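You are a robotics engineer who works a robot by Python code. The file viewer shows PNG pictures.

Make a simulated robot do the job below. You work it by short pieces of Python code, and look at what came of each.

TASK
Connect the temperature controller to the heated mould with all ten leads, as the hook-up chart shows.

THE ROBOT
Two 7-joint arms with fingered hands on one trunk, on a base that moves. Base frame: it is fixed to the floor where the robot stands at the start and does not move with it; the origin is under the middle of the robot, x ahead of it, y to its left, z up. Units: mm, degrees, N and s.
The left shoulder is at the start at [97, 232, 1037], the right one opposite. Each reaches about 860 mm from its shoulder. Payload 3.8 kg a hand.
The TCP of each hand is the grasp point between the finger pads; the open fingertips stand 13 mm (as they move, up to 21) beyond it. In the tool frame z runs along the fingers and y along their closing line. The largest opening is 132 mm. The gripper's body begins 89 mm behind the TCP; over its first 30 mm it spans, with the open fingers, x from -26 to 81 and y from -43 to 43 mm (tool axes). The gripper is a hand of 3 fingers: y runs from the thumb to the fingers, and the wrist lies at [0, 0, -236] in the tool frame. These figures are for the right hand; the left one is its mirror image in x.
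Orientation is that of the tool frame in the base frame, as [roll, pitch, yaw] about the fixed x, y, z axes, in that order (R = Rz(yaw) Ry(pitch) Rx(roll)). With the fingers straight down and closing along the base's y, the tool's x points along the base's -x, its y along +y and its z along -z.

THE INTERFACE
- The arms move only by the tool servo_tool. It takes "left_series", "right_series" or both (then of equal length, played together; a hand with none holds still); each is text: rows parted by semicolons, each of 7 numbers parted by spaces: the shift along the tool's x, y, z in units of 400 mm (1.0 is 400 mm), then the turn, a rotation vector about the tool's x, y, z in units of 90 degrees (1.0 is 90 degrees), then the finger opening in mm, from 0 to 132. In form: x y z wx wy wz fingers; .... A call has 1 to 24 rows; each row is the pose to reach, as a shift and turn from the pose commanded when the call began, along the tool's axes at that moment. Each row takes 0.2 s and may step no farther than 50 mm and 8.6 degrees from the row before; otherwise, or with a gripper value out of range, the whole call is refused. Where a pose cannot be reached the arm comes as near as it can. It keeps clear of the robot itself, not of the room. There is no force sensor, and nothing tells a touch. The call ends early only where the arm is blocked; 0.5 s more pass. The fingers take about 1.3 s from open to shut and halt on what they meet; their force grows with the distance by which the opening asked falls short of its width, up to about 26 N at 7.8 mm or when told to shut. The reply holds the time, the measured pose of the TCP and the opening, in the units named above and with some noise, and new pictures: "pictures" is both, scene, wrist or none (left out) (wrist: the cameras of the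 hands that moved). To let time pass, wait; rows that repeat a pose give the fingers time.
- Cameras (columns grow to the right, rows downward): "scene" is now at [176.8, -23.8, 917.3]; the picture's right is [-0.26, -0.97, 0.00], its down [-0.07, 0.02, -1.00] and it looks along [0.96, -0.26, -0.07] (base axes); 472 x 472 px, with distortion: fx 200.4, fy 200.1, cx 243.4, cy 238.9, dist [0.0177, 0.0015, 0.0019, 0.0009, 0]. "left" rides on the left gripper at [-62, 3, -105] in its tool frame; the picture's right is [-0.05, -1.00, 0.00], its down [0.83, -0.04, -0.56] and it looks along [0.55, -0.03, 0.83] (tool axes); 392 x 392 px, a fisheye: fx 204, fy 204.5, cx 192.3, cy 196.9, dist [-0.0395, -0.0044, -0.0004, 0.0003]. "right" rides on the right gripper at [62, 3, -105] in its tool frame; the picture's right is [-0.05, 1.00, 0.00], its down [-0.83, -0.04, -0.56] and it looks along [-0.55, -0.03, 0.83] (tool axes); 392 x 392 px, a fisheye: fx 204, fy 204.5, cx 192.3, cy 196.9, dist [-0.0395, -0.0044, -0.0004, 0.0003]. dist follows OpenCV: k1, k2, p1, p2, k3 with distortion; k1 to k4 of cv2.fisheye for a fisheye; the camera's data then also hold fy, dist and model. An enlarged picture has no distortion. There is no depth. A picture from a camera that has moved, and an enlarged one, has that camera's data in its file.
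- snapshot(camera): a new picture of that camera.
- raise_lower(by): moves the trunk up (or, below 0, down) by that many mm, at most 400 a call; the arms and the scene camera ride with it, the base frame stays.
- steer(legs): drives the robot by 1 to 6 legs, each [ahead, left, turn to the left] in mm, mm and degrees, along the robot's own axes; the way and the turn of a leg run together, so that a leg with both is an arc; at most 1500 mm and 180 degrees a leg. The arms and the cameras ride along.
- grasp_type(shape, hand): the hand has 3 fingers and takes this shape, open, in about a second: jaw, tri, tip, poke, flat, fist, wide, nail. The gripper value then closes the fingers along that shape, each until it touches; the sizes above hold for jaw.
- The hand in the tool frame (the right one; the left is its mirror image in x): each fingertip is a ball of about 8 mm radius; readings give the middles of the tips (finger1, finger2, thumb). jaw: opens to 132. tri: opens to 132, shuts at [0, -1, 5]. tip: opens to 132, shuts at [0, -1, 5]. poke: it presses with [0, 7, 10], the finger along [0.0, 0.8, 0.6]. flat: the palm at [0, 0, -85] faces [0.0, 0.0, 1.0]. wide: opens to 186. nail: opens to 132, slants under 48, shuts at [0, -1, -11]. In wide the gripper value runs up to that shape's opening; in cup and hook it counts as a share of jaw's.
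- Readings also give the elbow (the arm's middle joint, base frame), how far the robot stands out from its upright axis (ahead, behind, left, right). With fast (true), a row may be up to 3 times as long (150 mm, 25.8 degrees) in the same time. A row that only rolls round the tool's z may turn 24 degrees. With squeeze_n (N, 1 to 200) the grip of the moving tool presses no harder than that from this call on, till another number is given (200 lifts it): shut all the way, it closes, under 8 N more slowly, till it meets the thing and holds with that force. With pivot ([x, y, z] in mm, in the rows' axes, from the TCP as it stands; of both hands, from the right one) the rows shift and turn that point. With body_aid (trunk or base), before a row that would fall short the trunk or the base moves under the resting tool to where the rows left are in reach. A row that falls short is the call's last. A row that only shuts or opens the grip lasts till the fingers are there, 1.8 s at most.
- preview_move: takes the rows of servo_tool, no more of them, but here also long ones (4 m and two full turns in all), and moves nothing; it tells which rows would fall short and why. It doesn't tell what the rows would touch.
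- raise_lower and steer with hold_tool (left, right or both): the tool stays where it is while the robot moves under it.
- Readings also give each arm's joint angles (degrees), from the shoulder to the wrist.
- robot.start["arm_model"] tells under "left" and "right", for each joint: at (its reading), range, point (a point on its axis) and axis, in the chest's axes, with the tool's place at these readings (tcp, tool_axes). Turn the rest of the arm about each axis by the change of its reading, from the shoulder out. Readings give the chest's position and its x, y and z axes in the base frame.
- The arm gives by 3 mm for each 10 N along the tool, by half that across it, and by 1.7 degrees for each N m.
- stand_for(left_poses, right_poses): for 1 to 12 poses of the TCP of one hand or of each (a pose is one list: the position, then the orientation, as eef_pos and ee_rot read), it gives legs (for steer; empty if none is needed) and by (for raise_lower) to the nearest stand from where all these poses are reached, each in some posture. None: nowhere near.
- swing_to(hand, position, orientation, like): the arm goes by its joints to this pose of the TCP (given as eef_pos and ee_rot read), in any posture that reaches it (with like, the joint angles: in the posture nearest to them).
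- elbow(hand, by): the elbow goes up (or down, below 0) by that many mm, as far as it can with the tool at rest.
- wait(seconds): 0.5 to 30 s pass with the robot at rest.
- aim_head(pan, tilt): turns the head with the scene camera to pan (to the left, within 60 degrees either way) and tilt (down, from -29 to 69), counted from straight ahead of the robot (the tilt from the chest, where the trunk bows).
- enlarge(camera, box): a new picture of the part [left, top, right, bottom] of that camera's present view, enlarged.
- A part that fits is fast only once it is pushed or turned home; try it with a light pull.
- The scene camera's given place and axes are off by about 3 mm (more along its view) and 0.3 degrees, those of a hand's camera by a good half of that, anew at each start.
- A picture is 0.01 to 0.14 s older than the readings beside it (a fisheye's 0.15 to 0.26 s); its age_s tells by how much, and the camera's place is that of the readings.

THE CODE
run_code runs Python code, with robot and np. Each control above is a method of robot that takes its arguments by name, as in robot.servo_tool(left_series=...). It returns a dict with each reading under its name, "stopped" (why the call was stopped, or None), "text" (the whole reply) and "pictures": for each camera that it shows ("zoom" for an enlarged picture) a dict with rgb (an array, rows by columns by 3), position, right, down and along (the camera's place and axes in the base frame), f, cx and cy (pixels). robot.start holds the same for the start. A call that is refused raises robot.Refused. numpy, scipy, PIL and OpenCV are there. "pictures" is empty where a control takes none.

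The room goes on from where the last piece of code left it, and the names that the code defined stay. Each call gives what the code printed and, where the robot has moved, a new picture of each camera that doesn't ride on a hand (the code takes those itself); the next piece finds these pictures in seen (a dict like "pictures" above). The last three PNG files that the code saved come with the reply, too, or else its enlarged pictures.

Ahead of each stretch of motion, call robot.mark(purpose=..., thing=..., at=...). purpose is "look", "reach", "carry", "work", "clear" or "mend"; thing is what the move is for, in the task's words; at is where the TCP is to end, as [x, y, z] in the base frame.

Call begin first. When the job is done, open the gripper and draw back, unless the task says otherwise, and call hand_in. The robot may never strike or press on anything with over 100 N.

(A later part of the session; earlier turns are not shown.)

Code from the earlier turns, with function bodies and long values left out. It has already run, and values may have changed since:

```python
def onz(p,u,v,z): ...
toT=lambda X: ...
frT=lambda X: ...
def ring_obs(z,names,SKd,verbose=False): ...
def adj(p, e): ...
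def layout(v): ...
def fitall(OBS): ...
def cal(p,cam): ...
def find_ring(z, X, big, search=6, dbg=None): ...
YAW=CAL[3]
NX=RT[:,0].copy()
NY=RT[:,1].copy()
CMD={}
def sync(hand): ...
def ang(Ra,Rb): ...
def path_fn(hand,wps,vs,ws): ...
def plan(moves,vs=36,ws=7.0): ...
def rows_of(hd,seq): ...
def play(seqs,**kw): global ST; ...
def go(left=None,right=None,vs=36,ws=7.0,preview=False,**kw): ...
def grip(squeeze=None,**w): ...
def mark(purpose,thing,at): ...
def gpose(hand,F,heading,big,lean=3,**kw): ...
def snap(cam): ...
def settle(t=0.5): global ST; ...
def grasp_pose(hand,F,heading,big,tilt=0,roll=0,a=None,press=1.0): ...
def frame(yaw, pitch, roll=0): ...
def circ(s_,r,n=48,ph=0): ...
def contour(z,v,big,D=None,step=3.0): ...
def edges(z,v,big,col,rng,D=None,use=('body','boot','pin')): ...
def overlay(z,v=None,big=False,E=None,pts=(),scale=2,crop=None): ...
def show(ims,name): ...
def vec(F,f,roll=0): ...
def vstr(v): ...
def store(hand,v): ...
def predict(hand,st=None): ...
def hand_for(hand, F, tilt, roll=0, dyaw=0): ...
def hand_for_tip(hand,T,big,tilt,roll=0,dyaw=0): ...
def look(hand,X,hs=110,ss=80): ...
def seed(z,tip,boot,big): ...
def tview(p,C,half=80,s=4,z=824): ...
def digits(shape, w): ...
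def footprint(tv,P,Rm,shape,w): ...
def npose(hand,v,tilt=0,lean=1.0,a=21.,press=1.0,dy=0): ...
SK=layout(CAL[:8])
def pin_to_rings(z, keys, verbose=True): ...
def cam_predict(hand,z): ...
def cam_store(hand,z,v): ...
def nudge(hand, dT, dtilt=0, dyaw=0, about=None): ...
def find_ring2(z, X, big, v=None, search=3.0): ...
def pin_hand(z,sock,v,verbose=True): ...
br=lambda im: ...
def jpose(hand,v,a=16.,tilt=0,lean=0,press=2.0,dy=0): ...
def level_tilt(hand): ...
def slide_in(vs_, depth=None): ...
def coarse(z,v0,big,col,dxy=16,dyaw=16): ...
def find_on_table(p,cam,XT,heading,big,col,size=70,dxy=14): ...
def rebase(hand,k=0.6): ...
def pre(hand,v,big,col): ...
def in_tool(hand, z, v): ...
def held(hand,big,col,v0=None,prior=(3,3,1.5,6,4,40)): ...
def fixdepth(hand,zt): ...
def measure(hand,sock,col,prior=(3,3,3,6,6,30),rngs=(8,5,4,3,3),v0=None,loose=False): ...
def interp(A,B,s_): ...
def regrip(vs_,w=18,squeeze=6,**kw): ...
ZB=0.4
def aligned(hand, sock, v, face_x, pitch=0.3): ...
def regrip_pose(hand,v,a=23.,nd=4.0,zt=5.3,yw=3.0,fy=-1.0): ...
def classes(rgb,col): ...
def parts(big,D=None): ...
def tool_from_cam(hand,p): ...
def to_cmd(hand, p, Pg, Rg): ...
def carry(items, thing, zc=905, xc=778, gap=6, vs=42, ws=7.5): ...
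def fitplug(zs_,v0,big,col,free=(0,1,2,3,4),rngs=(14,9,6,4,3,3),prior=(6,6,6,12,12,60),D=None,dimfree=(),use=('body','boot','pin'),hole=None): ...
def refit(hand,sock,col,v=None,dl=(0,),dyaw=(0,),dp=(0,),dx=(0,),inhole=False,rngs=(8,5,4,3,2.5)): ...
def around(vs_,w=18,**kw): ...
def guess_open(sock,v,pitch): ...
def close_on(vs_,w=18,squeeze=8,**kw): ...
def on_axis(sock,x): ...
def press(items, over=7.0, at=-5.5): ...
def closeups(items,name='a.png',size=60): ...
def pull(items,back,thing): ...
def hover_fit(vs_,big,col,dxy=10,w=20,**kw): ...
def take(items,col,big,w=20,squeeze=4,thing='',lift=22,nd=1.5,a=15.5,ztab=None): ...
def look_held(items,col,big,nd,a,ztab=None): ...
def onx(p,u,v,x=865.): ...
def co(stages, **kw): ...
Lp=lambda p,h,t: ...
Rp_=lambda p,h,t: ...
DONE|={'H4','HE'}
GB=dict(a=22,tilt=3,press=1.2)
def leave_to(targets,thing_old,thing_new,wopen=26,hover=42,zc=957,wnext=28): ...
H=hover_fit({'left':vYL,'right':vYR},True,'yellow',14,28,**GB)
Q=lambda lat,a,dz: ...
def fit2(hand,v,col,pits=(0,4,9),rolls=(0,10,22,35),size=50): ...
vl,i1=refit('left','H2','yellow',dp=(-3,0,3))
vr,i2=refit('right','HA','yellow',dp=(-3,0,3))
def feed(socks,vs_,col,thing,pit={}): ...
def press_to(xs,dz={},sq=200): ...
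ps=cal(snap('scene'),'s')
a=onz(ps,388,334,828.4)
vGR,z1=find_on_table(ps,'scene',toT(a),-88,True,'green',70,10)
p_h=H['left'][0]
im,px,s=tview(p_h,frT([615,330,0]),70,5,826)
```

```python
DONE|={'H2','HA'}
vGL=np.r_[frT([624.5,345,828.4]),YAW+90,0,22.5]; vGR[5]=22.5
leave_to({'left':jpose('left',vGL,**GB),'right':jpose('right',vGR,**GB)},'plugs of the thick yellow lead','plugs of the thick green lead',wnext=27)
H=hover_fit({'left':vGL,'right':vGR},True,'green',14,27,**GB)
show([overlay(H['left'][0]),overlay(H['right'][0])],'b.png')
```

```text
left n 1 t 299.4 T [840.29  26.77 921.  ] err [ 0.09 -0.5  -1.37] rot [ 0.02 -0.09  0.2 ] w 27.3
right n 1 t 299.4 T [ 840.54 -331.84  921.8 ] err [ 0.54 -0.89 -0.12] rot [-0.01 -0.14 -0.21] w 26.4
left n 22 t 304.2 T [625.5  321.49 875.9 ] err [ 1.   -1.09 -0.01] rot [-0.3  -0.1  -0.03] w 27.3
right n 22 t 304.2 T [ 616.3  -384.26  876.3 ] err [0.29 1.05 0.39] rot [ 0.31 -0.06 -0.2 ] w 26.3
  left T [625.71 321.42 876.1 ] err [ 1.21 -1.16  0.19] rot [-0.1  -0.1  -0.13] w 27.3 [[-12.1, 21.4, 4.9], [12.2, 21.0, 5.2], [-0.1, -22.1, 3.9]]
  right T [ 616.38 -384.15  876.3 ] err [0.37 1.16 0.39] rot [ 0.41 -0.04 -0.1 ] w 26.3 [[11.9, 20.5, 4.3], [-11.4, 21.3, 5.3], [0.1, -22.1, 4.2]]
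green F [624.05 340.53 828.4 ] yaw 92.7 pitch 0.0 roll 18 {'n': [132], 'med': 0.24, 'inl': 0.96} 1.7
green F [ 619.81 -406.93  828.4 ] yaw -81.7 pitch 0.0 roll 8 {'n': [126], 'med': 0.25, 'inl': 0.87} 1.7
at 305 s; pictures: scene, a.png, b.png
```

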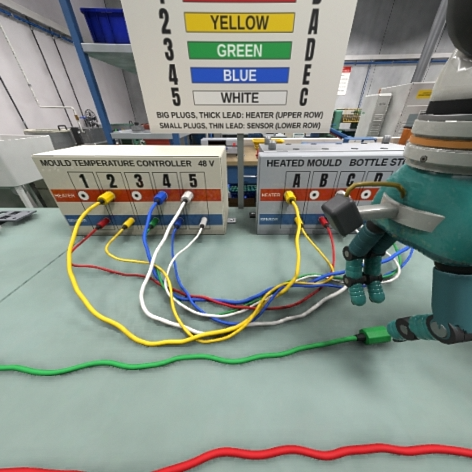

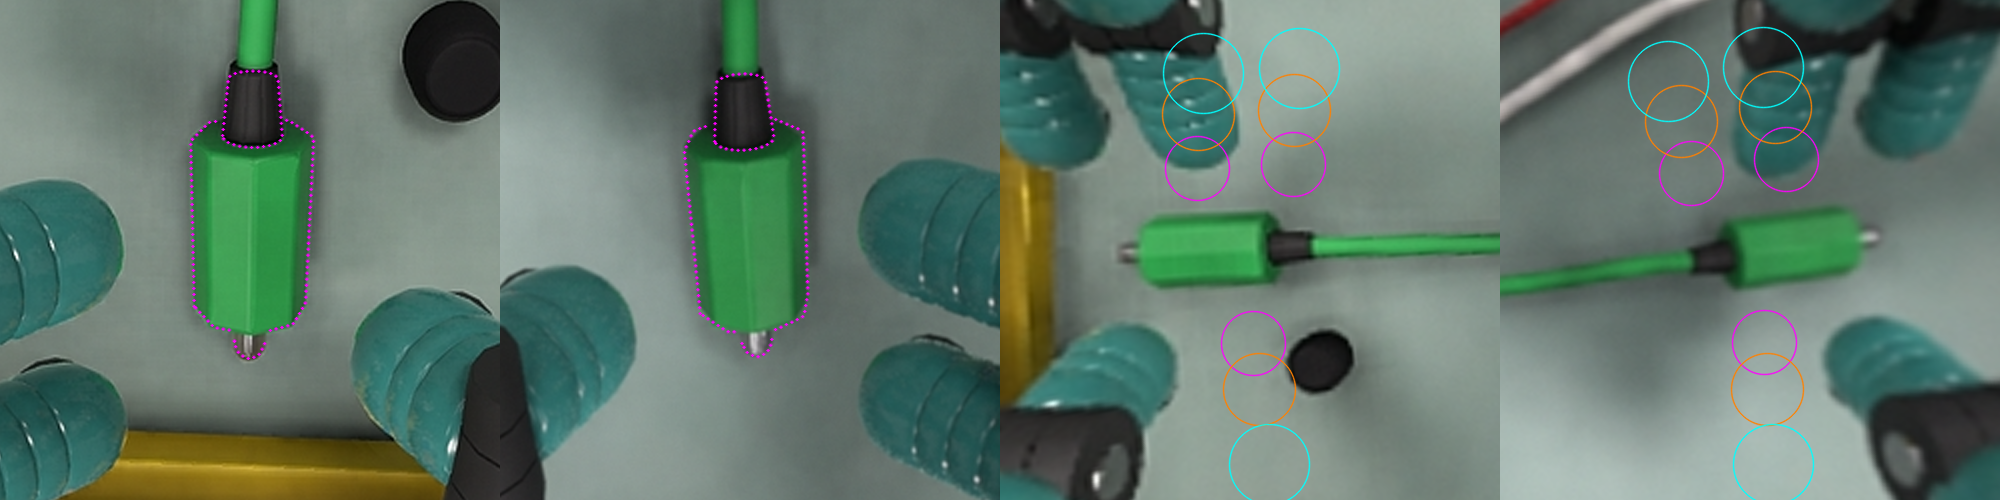

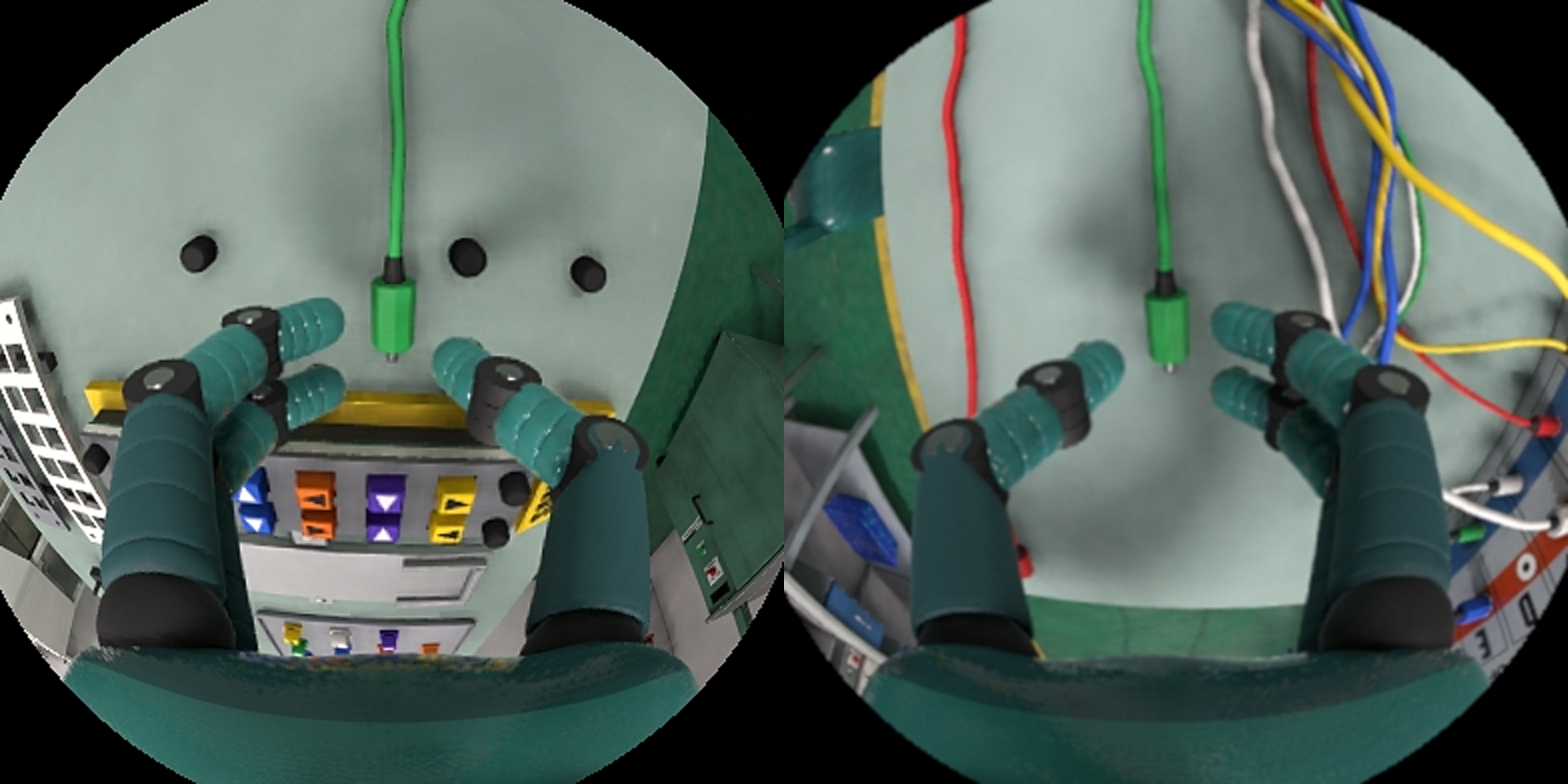

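```python
pL,_,v=H['left']; Pl_,Rl_=to_cmd('left',pL,*jpose('left',v,a=21.6,tilt=4,press=1.2,dy=-2.2))
pR,_,v=H['right']; Pr_,Rr_=to_cmd('right',pR,*jpose('right',v,a=22,tilt=3.5,press=1.4))
go(left=[(Pl_+NY*2+[0,0,17],Rl_,25,13),(Pl_,Rl_,25,8)],right=[(Pr_+[0,0,17],Rr_,27,13),(Pr_,Rr_,27,8)])
play({'left':[(Pl_-NX*0.8,Rl_,0)],'right':[(Pr_,Rr_,0)]},squeeze_n=12); robot.wait(seconds=0.8)
mark('carry','plugs of the thick green lead',Pr_+[0,0,24])
go(left=[(*nudge('left',[1,0,25]),0,8)],right=[(*nudge('right',[0,0,24]),0,8)])
look_held(['left','right'],'green',True,3,22)
```

```text
left n 5 t 306.2 T [627.04 318.01 834.8 ] err [ 2.22 -0.78  1.11] rot [-0.29 -0.31 -0.23] w 23.7
right n 5 t 306.2 T [ 617.85 -382.15  835.2 ] err [1.19 2.95 1.66] rot [ 0.04 -0.3  -0.31] w 26.9
left n 1 t 307.3 T [627.03 318.11 834.7 ] err [ 3.   -0.68  1.01] rot [-0.28 -0.51 -0.15] w 12.3
right n 1 t 307.3 T [ 617.61 -381.99  835.3 ] err [0.96 3.11 1.76] rot [ 0.03 -0.2  -0.31] w 14.7
left n 4 t 309.6 T [627.05 320.24 858.  ] err [ 2.02  1.46 -0.69] rot [-0.18 -0.41 -0.24] w 12.5
right n 4 t 309.6 T [ 617.17 -384.61  856.3 ] err [ 0.52  0.49 -1.24] rot [-0.07 -0.21 -0.31] w 13.3
left in hand F [20.71 -1.18  6.72] yaw -5.2 nose-down 3.2
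    {'n': [101], 'med': 0.18, 'inl': 0.87}
   tips [[-12.0, 11.4, 3.4], [12.0, 13.9, 4.9], [0.7, -15.6, 3.7]]
right in hand F [-23.72   0.36  10.18] yaw -2.5 nose-down 4.0
    {'n': [96], 'med': 0.23, 'inl': 0.92}
   tips [[11.3, 10.9, 4.1], [-12.0, 14.4, 4.3], [0.1, -14.1, 3.0]]
at 310 s; pictures: scene, a.png
```

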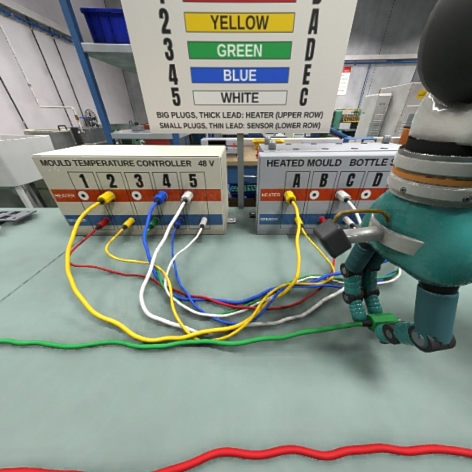

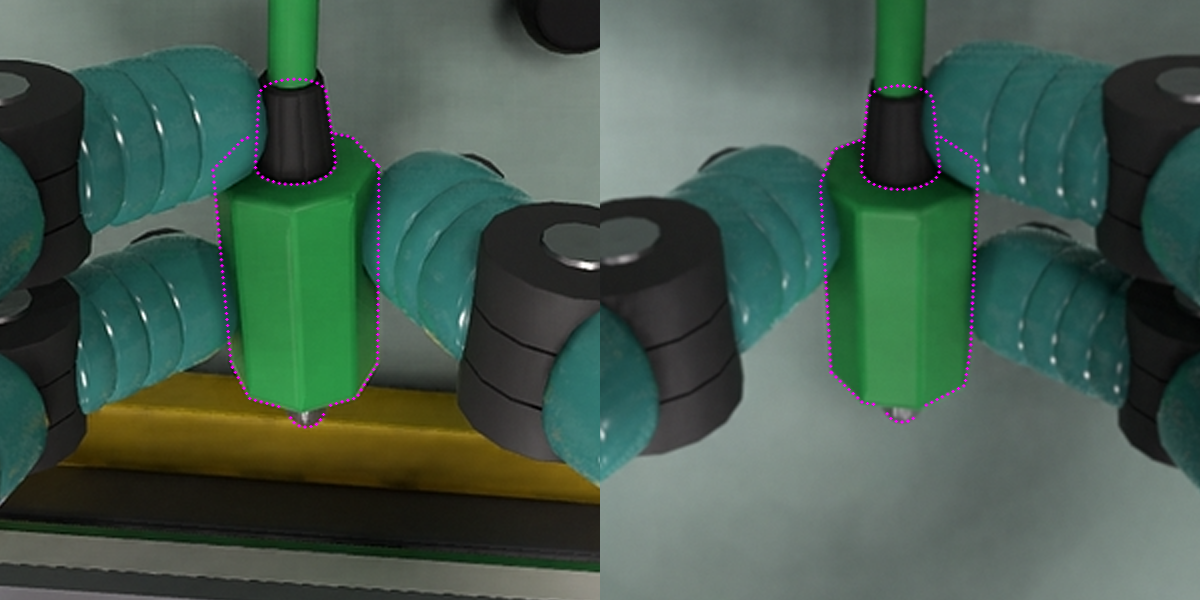

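```python
PR,RRf=hand_for_tip('right',SK['HD']-NX*7.5+[0,0,ZB+0.8],True,3.8); PL,RLf=hand_for_tip('left',SK['H3']-NX*7.5+[0,0,ZB],True,3.4)
print(toT(PR),toT(PL))
mark('carry','plugs of the thick green lead',PR)
co([(5,{'left':Lp([635,250,918],78,3),'right':Rp_([625,-418,918],-70,3)}),
    (5,{'left':Lp([672,140,956],52,3),'right':Rp_([672,-462,956],-46,3)}),
    (6,{'left':Lp([760,8,950],14,3),'right':Rp_([762,-484,950],-14,3)}),
    (3,{'left':(PL-NX*17+[0,0,4],interp(Lp([0,0,0],14,3),(PL,RLf),0.85)[1]),'right':(PR-NX*17+[0,0,4],interp(Rp_([0,0,0],-14,3),(PR,RRf),0.85)[1])}),
    (2,{'left':(PL,RLf),'right':(PR,RRf)})])
settle()
vl,i1=refit('left','H3','green',dp=(-3,0,3))
vr,i2=refit('right','HD','green',dp=(-3,0,3))
show(i1+i2,'a.png')
```

```text
[ 826.92 -488.31  921.57] [827.24 -23.94 920.87]
left max step [36.3  8.3]
right max step [20.9  7. ]
left n 21 t 314.3 T [827.14 -22.37 920.  ] err [-0.09  1.57 -0.87] rot [ 0.1  -0.01 -0.07] w 12.5
right n 21 t 314.3 T [ 824.66 -488.68  923.5 ] err [-2.27 -0.38  1.93] rot [ 0.21 -0.19 -0.51] w 13.2
  left T [826.97 -22.5  919.8 ] err [-0.27  1.44 -1.07] rot [ 0.18 -0.22 -0.06] w 12.5 [[-12.0, 11.4, 3.4], [12.0, 13.9, 4.9], [0.7, -15.6, 3.7]]
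  right T [ 824.61 -489.    923.2 ] err [-2.31 -0.69  1.63] rot [ 0.21 -0.19 -0.51] w 13.2 [[12.3, 10.7, 5.0], [-12.0, 14.4, 4.3], [0.1, -14.1, 3.0]]
   ring H3 [-0.54 -1.1 ] 0.95
left H3 face [-16.88   1.52  -1.75] tip [-7.58  1.68 -1.83] yaw 1.0 pitch -0.5 roll 25 {'n': [85, 30], 'med': 0.3, 'inl': 0.9} [129, 126, 125]
left in hand F [20.34 -1.45  6.73] yaw -6.2 nose-down 4.1
   ring HD [-0.94  2.26] 0.83
right HD face [-14.45  -0.77  -0.48] tip [-5.15 -0.88 -0.29] yaw -0.7 pitch 1.1 roll 11 {'n': [89, 9], 'med': 0.25, 'inl': 0.85} [111, 90, 89]
right in hand F [-24.1    0.59   9.61] yaw -2.7 nose-down 2.9
at 315 s; pictures: scene, a.png
```

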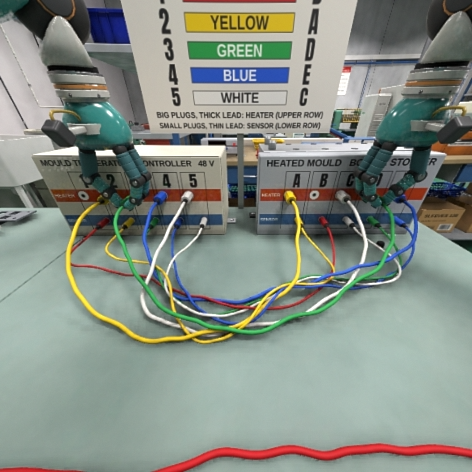

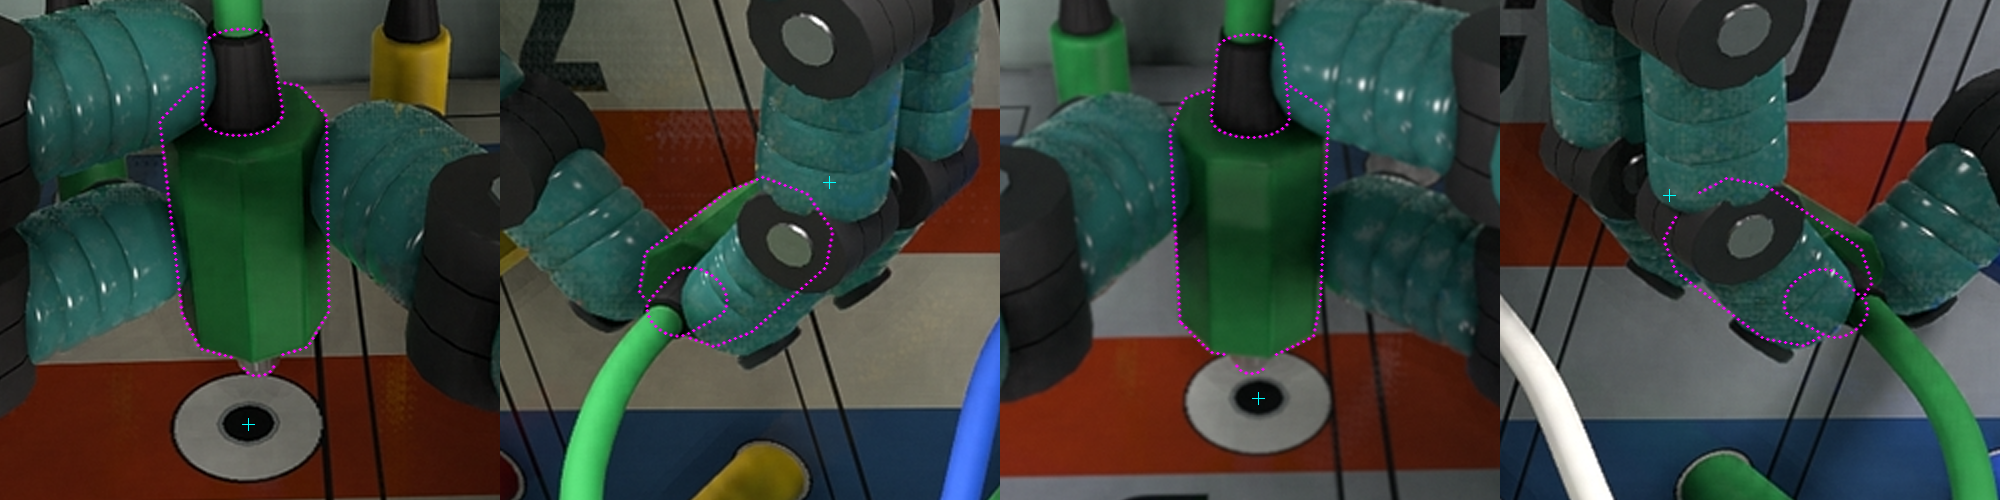

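```python
vr[:3]+=frT([-0.7,0,0.8])
V=feed({'left':'H3','right':'HD'},{'left':vl,'right':vr},'green','plugs of the thick green lead, into heater sockets 3 and D')
print({hd:toT(CMD[hd][0]) for hd in CMD})
```

```text
left n 4 t 316.0 T [838.01 -24.56 921.  ] err [-1.04  0.53 -1.74] rot [ 0.04  0.18 -0.08] w 11.9
right n 4 t 316.0 T [ 835.36 -486.64  922.4 ] err [-1.83  1.18  0.41] rot [ 0.16 -0.02 -0.59] w 12.9
  left T [838.09 -24.45 921.  ] err [-0.96  0.65 -1.74] rot [ 0.04  0.18 -0.08] w 12.0 [[-12.0, 11.4, 3.4], [12.3, 13.6, 5.6], [0.4, -13.5, 3.4]]
  right T [ 835.56 -486.61  922.4 ] err [-1.63  1.22  0.41] rot [ 0.16 -0.02 -0.49] w 12.9 [[12.3, 10.7, 5.0], [-12.0, 14.4, 4.3], [0.1, -14.1, 3.0]]
   ring H3 [0.   1.57] 0.61
left H3 face [-6.18 -0.03  0.09] tip [ 3.11  0.14 -0.27] yaw 1.1 pitch -2.2 roll 30 {'n': [80, 28], 'med': 0.21, 'inl': 0.91} [138, 134, 134]
left in hand F [19.66 -1.9   6.21] yaw -7.3 nose-down 6.2
   ring HD [-0.56  0.23] 0.6
right HD face [-5.24  0.18 -1.52] tip [ 4.06  0.17 -1.77] yaw -0.1 pitch -1.6 roll 8 {'n': [89, 8], 'med': 0.28, 'inl': 0.92} [114, 111, 105]
right in hand F [-23.8    0.7   10.48] yaw -2.8 nose-down 4.5
{'left': array([839.05, -25.1 , 922.74]), 'right': array([ 837.19, -487.82,  921.99])}
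at 317 s; pictures: scene, a.png
```

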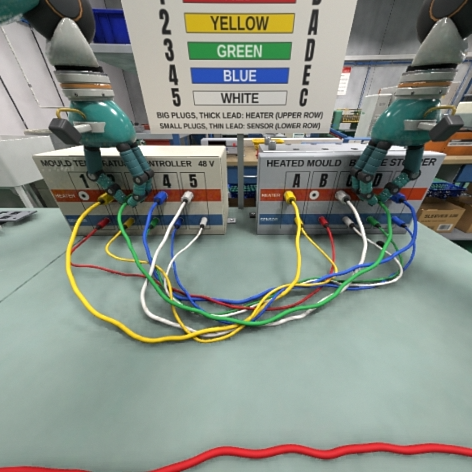

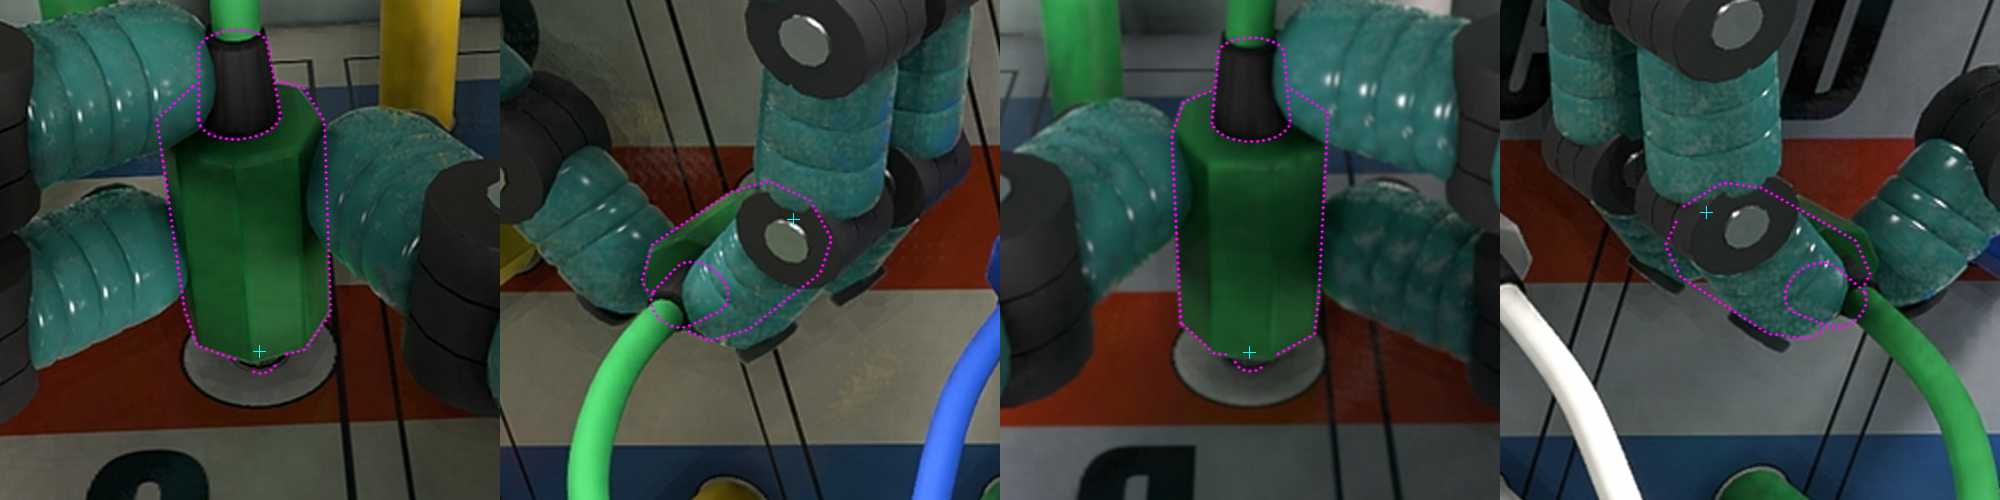

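```python
mark('work','plugs of the thick green lead, press home',CMD['left'][0]+NX*6)
press_to({'left':852.2,'right':849.8},{'left':-1.1,'right':-0.4},sq=20)
closeups({'left':'H3','right':'HD'})
```

```text
left n 6 t 318.1 T [845.03 -24.61 920.9 ] err [-7.17  0.48 -1.64] rot [ 0.19  0.66 -0.17] w 11.3
right n 6 t 318.1 T [ 841.57 -488.36  922.7 ] err [-8.23 -0.54  0.21] rot [ 0.04  0.18 -0.4 ] w 12.6
  left T [845.15 -24.69 920.9 ] err [-7.05  0.4  -1.64] rot [ 0.29  0.65 -0.26] w 11.3 [[-11.9, 12.3, 5.3], [12.2, 13.7, 5.0], [-0.4, -14.0, 3.4]]
  right T [ 841.67 -488.35  922.7 ] err [-8.13 -0.52  0.21] rot [ 0.04  0.18 -0.4 ] w 12.6 [[12.3, 10.7, 5.0], [-12.0, 14.4, 4.3], [0.4, -12.6, 2.6]]
at 319 s; pictures: scene, a.png
```

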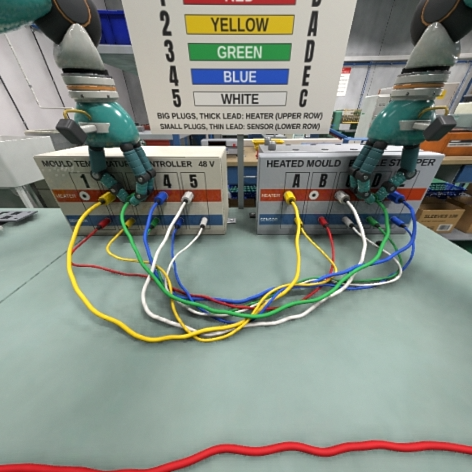

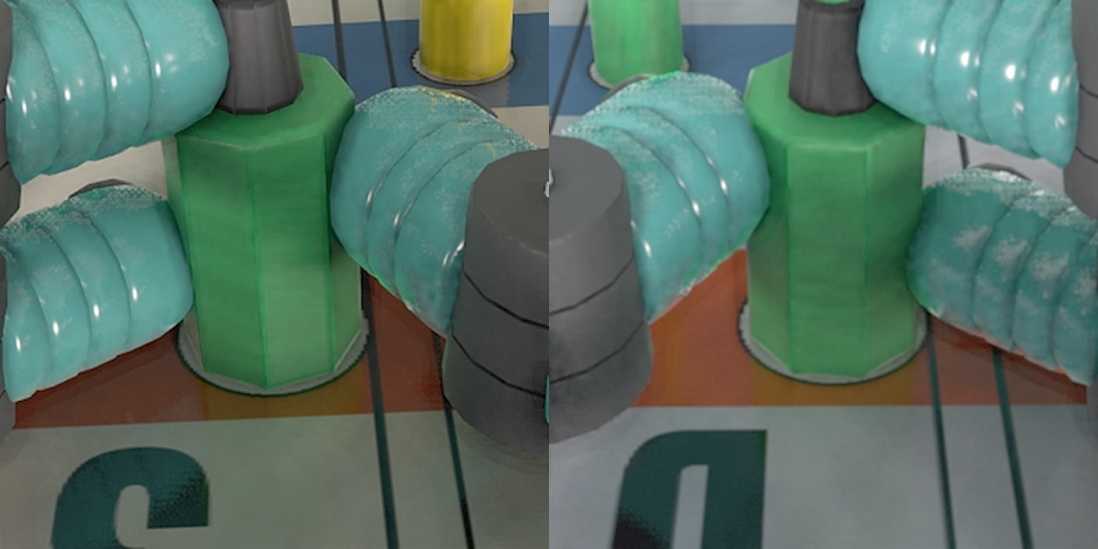

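```python
pull(['left','right'],10.0,'plugs of the thick green lead')
closeups({'left':'H3','right':'HD'})
vRL=np.r_[frT([519,139,828.4]),YAW+93,0,22.5]; vRR=np.r_[frT([519,-624,828.4]),YAW-90,0,22.5]
mv={}
for hd,v in (('left',vRL),('right',vRR)):
    Pg,Rg=jpose(hd,v,**GB); P,Rm=CMD[hd]; P1=P+frT([-8,0,32]); Ph=Pg+[0,0,42]; Pm=P1+(Ph-P1)*0.6; Pm[2]=957
    mv[hd]=[(P1,Rm,26,26),(Pm,interp((P,Rm),(Pg,Rg),0.62)[1],28),(Ph,Rg,28),(Pg,Rg,28)]
go(**mv,vs=42,ws=7.5,preview=True)
```

```text
left n 4 t 319.8 T [842.88 -24.5  921.6 ] err [ 0.68  0.6  -0.24] rot [ 0.1  -0.13  0.03] w 10.8
right n 4 t 319.8 T [ 841.44 -487.67  922.6 ] err [1.64 0.15 0.81] rot [ 0.17 -0.32 -0.49] w 10.8
  left T [842.7  -24.63 921.4 ] err [ 0.5   0.47 -0.44] rot [ 0.1  -0.13  0.03] w 10.6 [[-11.9, 12.3, 5.3], [12.8, 14.5, 5.4], [0.1, -16.5, 4.0]]
  right T [ 841.23 -487.61  922.5 ] err [1.43 0.21 0.71] rot [ 0.17 -0.32 -0.49] w 9.9 [[12.2, 12.2, 4.5], [-12.1, 16.7, 5.8], [0.8, -15.1, 3.7]]
every row is in reach
left fingertips at the last pose, as now bent (base frame): [[543.0, 9.0, 828.0], [548.0, 33.0, 828.0], [517.0, 25.0, 829.0]]
right fingertips at the last pose, as now bent (base frame): [[417.0, -673.0, 828.0], [417.0, -698.0, 828.0], [388.0, -680.0, 829.0]]
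at 320 s; pictures: scene, a.png
```

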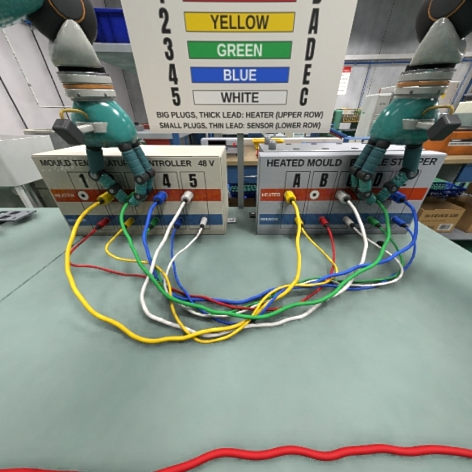

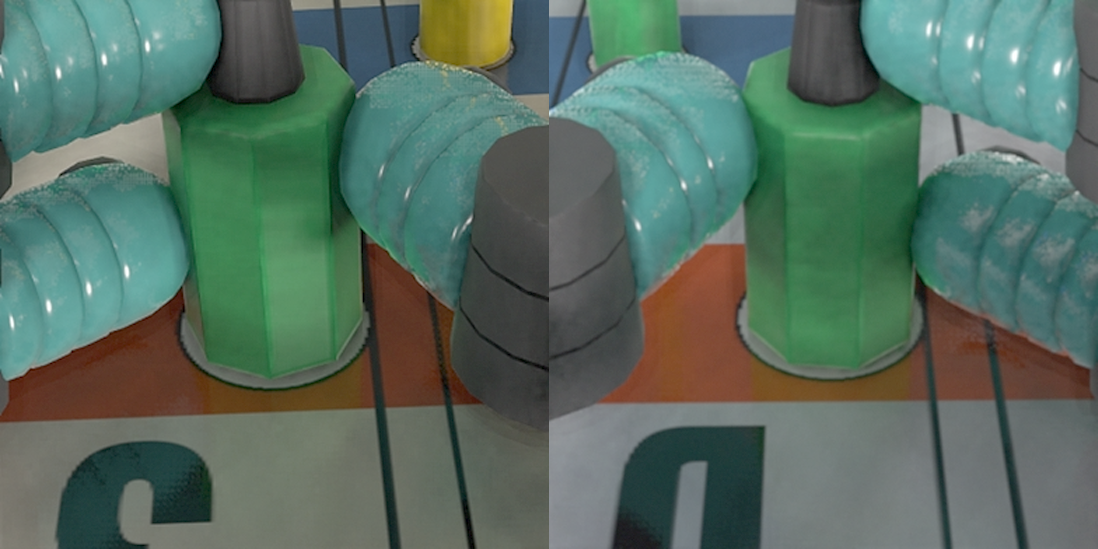

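```python
DONE|={'H3','HD'}
leave_to({'left':jpose('left',vRL,**GB),'right':jpose('right',vRR,**GB)},'plugs of the thick green lead','plugs of the thick red lead',wopen=25,wnext=28)
H=hover_fit({'left':vRL,'right':vRR},True,'red',14,28,**GB)
show([overlay(H['left'][0]),overlay(H['right'][0])],'b.png')
```

```text
left n 1 t 321.4 T [842.51 -26.39 920.8 ] err [ 0.31 -1.3  -1.04] rot [ 0.1  -0.13 -0.17] w 25.5
right n 1 t 321.4 T [ 839.75 -487.88  923.  ] err [-0.05 -0.05  1.21] rot [ 0.17 -0.22 -0.49] w 24.7
left n 24 t 326.7 T [519.29 119.61 874.7 ] err [-0.88  3.   -1.21] rot [-0.09 -0.2  -0.34] w 27.3
right n 24 t 326.7 T [ 519.52 -601.71  875.9 ] err [ 0.52 -0.12 -0.01] rot [-0.1  -0.2  -0.32] w 26.8
  left T [519.79 119.7  875.  ] err [-0.39  3.09 -0.91] rot [-0.09 -0.2  -0.34] w 27.3 [[-11.6, 20.6, 5.2], [12.2, 21.6, 4.2], [0.1, -22.4, 3.9]]
  right T [ 519.81 -601.65  876.  ] err [ 0.81 -0.07  0.09] rot [-0.1  -0.2  -0.22] w 26.8 [[11.8, 22.7, 5.7], [-12.7, 22.2, 5.4], [0.1, -23.1, 4.4]]
red F [521.47 138.45 828.4 ] yaw 90.0 pitch 0.0 roll 19 {'n': [132], 'med': 0.2, 'inl': 0.96} 1.7
red F [ 520.9  -612.39  828.4 ] yaw -89.9 pitch 0.0 roll 11 {'n': [133], 'med': 0.2, 'inl': 0.91} 1.68
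at 327 s; pictures: scene, a.png, b.png
```

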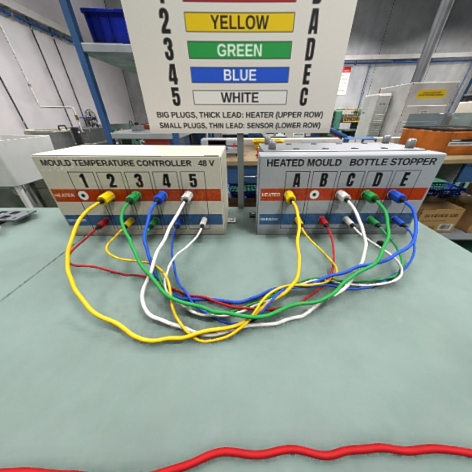

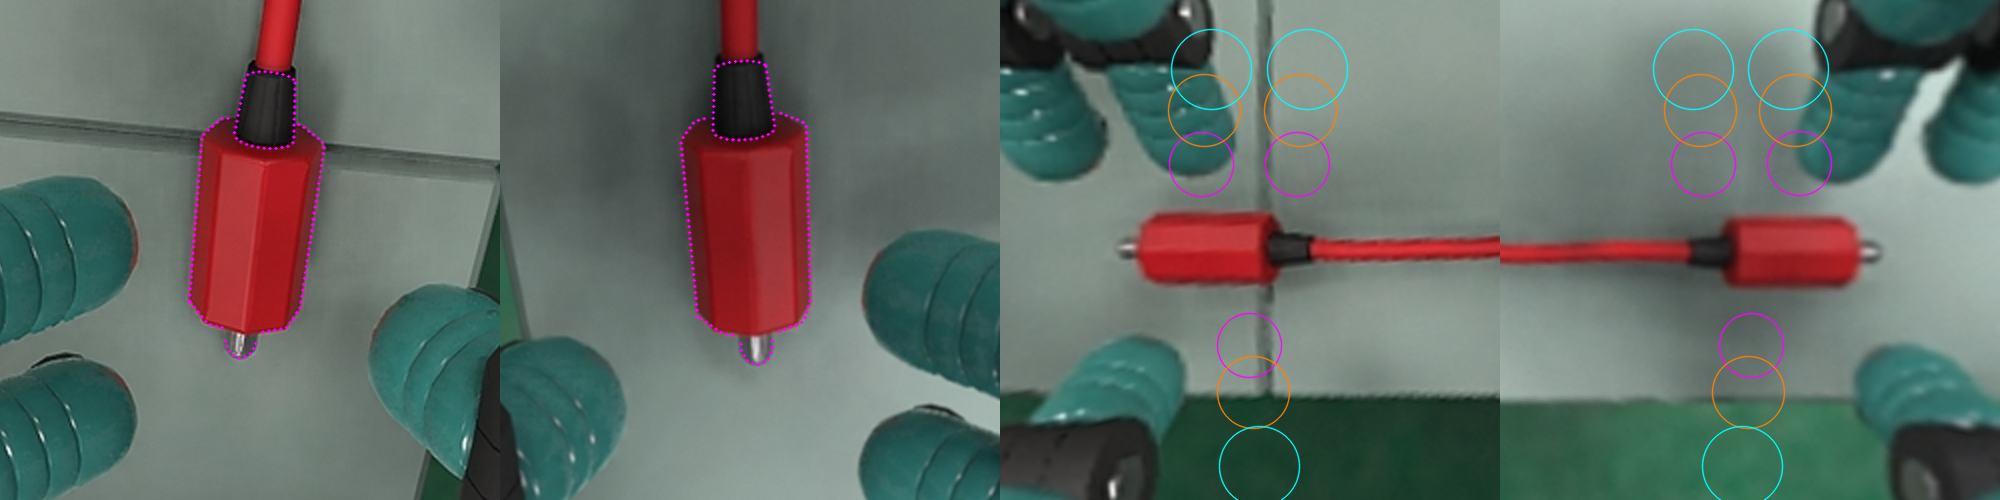

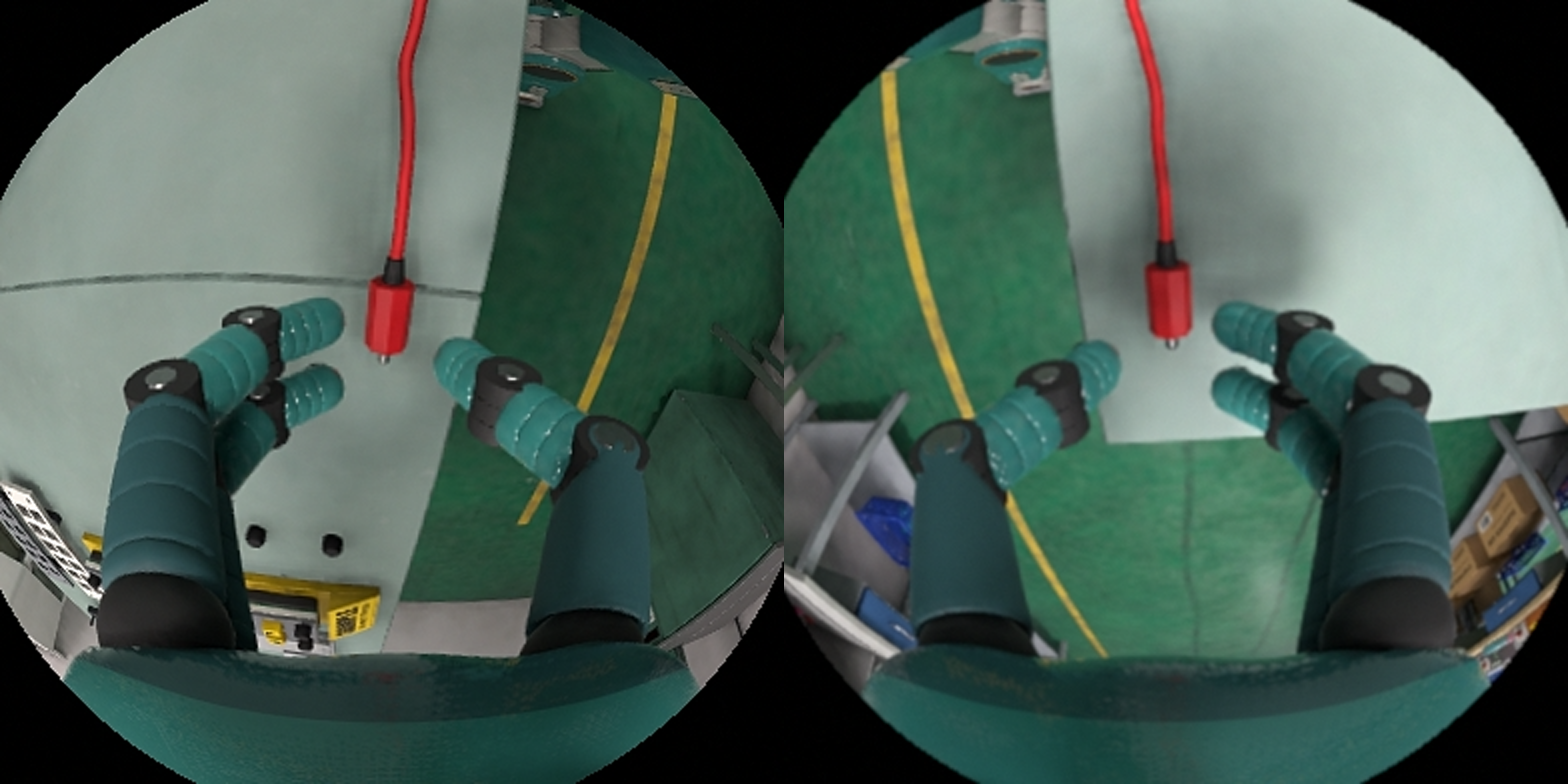

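```python
pL,_,v=H['left']; Pl_,Rl_=to_cmd('left',pL,*jpose('left',v,a=22.2,tilt=4,press=1.3))
pR,_,v=H['right']; Pr_,Rr_=to_cmd('right',pR,*jpose('right',v,a=21.8,tilt=3,press=1.6))
go(left=[(Pl_+[0,0,17],Rl_,28,13),(Pl_,Rl_,28,8)],right=[(Pr_+[0,0,17],Rr_,28,13),(Pr_,Rr_,28,8)])
play({'left':[(Pl_,Rl_,0)],'right':[(Pr_,Rr_,0)]},squeeze_n=12); robot.wait(seconds=0.8)
mark('carry','plugs of the thick red lead',Pr_+[0,0,24])
go(left=[(*nudge('left',[2,-2,24]),0,8)],right=[(*nudge('right',[2,2,24]),0,8)])
look_held(['left','right'],'red',True,3,22)
```

```text
left n 5 t 328.6 T [521.12 113.44 835.3 ] err [2.04 1.64 0.81] rot [-0.    0.11 -0.08] w 27.4
right n 5 t 328.6 T [ 521.25 -589.4   834.1 ] err [0.29 0.75 1.05] rot [ 0.3  -0.5  -0.18] w 27.0
left n 1 t 329.7 T [521.42 113.5  835.2 ] err [2.34 1.69 0.71] rot [-0.1   0.11  0.12] w 13.0
right n 1 t 329.7 T [ 521.06 -588.93  834.3 ] err [0.1  1.23 1.25] rot [ 0.3  -0.3  -0.29] w 13.8
left n 4 t 331.7 T [520.97 110.36 857.8 ] err [-0.11  0.56 -0.69] rot [0.2  0.01 0.01] w 10.3
right n 4 t 331.7 T [ 523.   -588.37  857.5 ] err [ 0.03 -0.22  0.45] rot [ 0.2  -0.4  -0.28] w 13.7
left in hand F [24.31 -0.61  8.49] yaw 0.9 nose-down 3.2
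    {'n': [104], 'med': 0.21, 'inl': 0.92}
   tips [[-12.3, 9.6, 5.1], [12.5, 14.6, 4.2], [-1.1, -15.8, 4.2]]
right in hand F [-24.11  -1.25   8.29] yaw -1.8 nose-down 1.1
    {'n': [103], 'med': 0.2, 'inl': 0.94}
   tips [[12.3, 8.7, 4.9], [-11.6, 13.7, 4.9], [-0.1, -16.3, 3.0]]
at 332 s; pictures: scene, a.png
```

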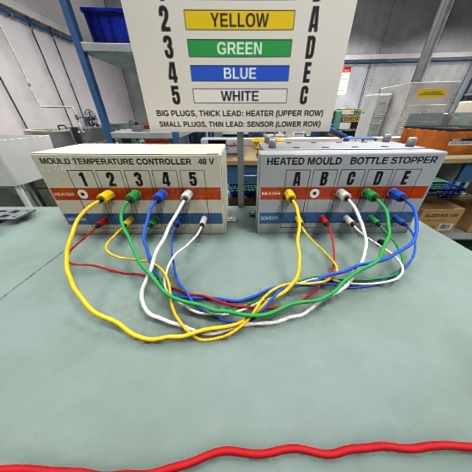

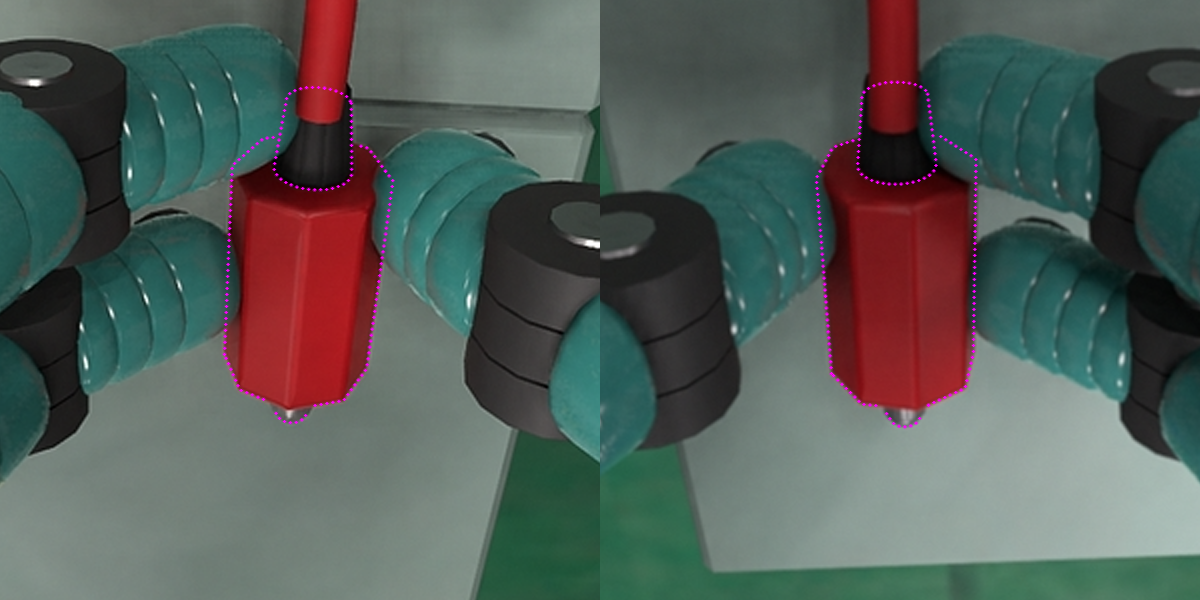

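```python
PR,RRf=hand_for_tip('right',SK['HB']-NX*8+[0,0,ZB+0.3],True,1.8); PL,RLf=hand_for_tip('left',SK['H1']-NX*8.5+[0,0,ZB+0.8],True,3.4)
print(toT(PR),toT(PL))
mark('carry','plugs of the thick red lead',PR)
co([(5,{'left':Lp([560,104,935],78,3),'right':Rp_([560,-562,935],-78,3)}),
    (5,{'left':Lp([660,96,968],54,3),'right':Rp_([660,-505,968],-54,3)}),
    (7,{'left':Lp([764,84,950],14,3),'right':Rp_([765,-400,955],-14,2)}),
    (3,{'left':(PL-NX*17+[0,0,4],interp(Lp([0,0,0],14,3),(PL,RLf),0.85)[1]),'right':(PR-NX*17+[0,0,5],interp(Rp_([0,0,0],-14,2),(PR,RRf),0.85)[1])}),
    (2,{'left':(PL,RLf),'right':(PR,RRf)})])
settle()
vl,i1=refit('left','H1','red',dp=(-3,0,3))
vr,i2=refit('right','HB','red',dp=(-3,0,3))
show(i1+i2,'a.png')
```

```text
[ 824.77 -382.42  921.6 ] [824.    78.48 921.53]
left max step [29.5  7.9]
right max step [33.2  7.7]
left n 22 t 336.6 T [825.45  78.95 922.8 ] err [1.45 0.48 1.27] rot [-0.   -0.    0.12] w 10.3
right n 22 t 336.6 T [ 825.39 -382.25  920.6 ] err [ 0.62  0.17 -1.  ] rot [ 0.21 -0.39 -0.33] w 13.1
  left T [825.41  78.64 923.  ] err [1.41 0.16 1.47] rot [-0.   -0.    0.12] w 10.3 [[-12.3, 9.6, 5.1], [12.5, 14.6, 4.2], [-1.1, -15.8, 4.2]]
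  right T [ 825.33 -381.95  920.8 ] err [ 0.57  0.46 -0.8 ] rot [ 0.31 -0.29 -0.33] w 13.1 [[12.3, 8.7, 4.9], [-11.6, 13.7, 4.9], [-0.1, -16.3, 3.0]]
   ring H1 [ 0.89 -0.49] 0.82
left H1 face [-14.16   1.13  -0.15] tip [-4.86  1.23 -0.09] yaw 0.6 pitch 0.4 roll 22 {'n': [82, 12], 'med': 0.27, 'inl': 0.94} [115, 111, 109]
left in hand F [24.54 -0.15  7.07] yaw 0.5 nose-down 3.0
   ring HB [-0.42 -0.51] 0.89
right HB face [-16.92  -0.74   1.61] tip [-7.62 -0.82  1.69] yaw -0.5 pitch 0.5 roll 11 {'n': [100, 43], 'med': 0.3, 'inl': 0.87} [156, 154, 153]
right in hand F [-23.64  -1.04   6.56] yaw -2.0 nose-down 1.5
at 337 s; pictures: scene, a.png
```

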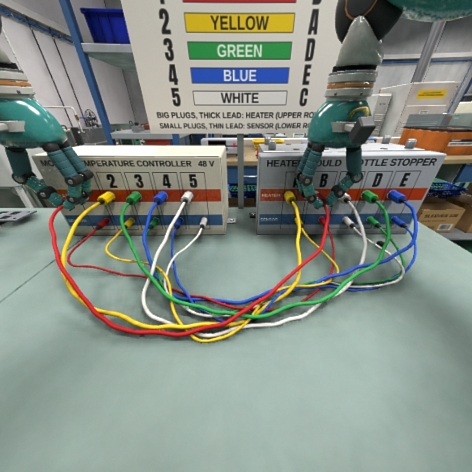

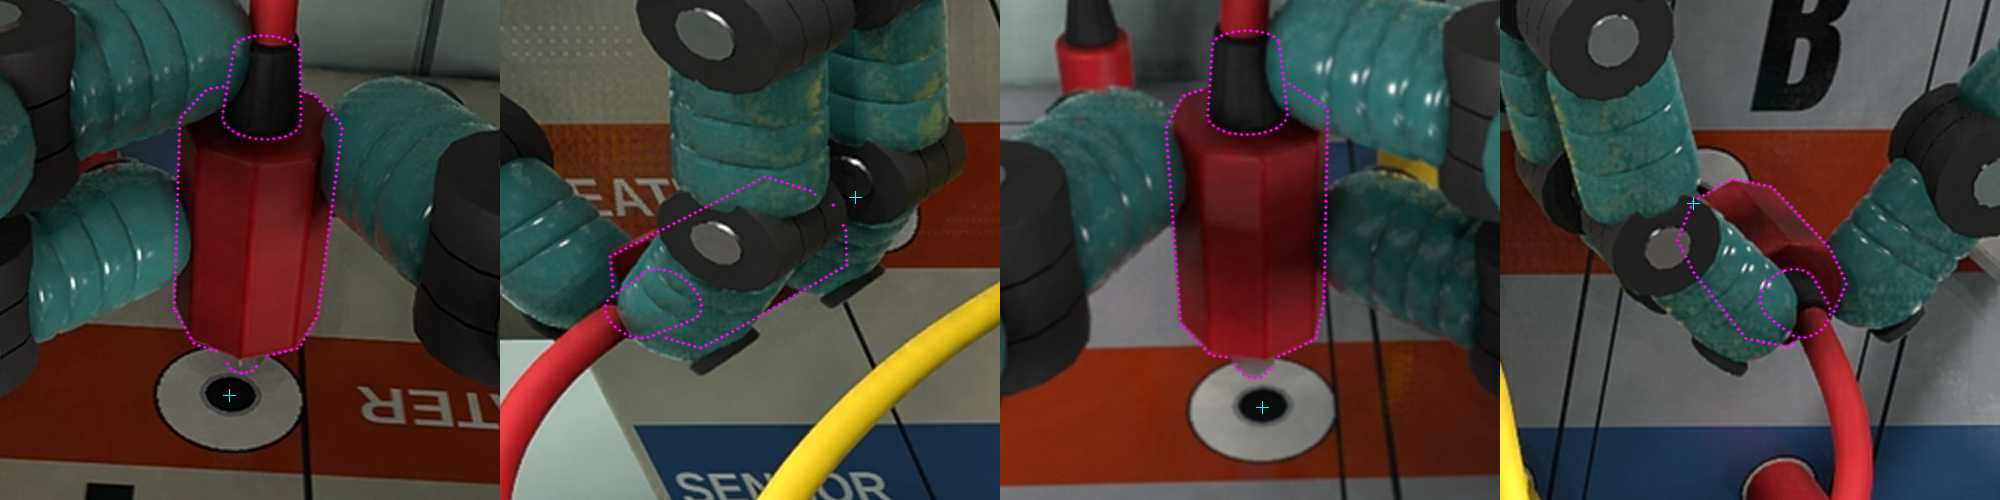

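```python
vr[:3]+=frT([0.3,0,-0.5])
V=feed({'left':'H1','right':'HB'},{'left':vl,'right':vr},'red','plugs of the thick red lead, into heater sockets 1 and B')
print({hd:toT(CMD[hd][0]) for hd in CMD})
```

```text
left n 4 t 338.2 T [833.73  79.24 920.7 ] err [ 0.57  1.63 -1.42] rot [-0.1  -0.18  0.02] w 10.2
right n 4 t 338.2 T [ 835.98 -382.36  921.  ] err [-0.43 -0.48  0.  ] rot [ 0.29 -0.03 -0.32] w 13.1
  left T [833.83  79.25 920.8 ] err [ 0.67  1.65 -1.32] rot [-0.1  -0.18  0.02] w 10.2 [[-12.3, 9.6, 5.1], [12.5, 14.6, 4.2], [-1.1, -15.8, 4.2]]
  right T [ 836.08 -382.34  921.1 ] err [-0.33 -0.46  0.1 ] rot [ 0.29 -0.03 -0.32] w 13.1 [[12.3, 8.7, 4.9], [-11.6, 13.7, 4.9], [-0.1, -16.3, 3.0]]
   ring H1 [-0.48  0.59] 0.63
left H1 face [-6.87  0.08  0.05] tip [2.43 0.06 0.02] yaw -0.1 pitch -0.2 roll 26 {'n': [87, 13], 'med': 0.3, 'inl': 0.91} [114, 109, 105]
left in hand F [23.7  -0.55  7.46] yaw 0.5 nose-down 3.7
   ring HB [-0.5   2.07] 0.62
right HB face [-7.14  0.19  0.14] tip [ 2.15  0.13 -0.16] yaw -0.4 pitch -1.9 roll 7 {'n': [99, 41], 'med': 0.35, 'inl': 0.91} [150, 148, 145]
right in hand F [-22.23  -1.46   6.34] yaw -2.3 nose-down 3.5
{'left': array([833.16,  77.61, 922.12]), 'right': array([ 836.41, -381.88,  921.  ])}
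at 339 s; pictures: scene, a.png
```

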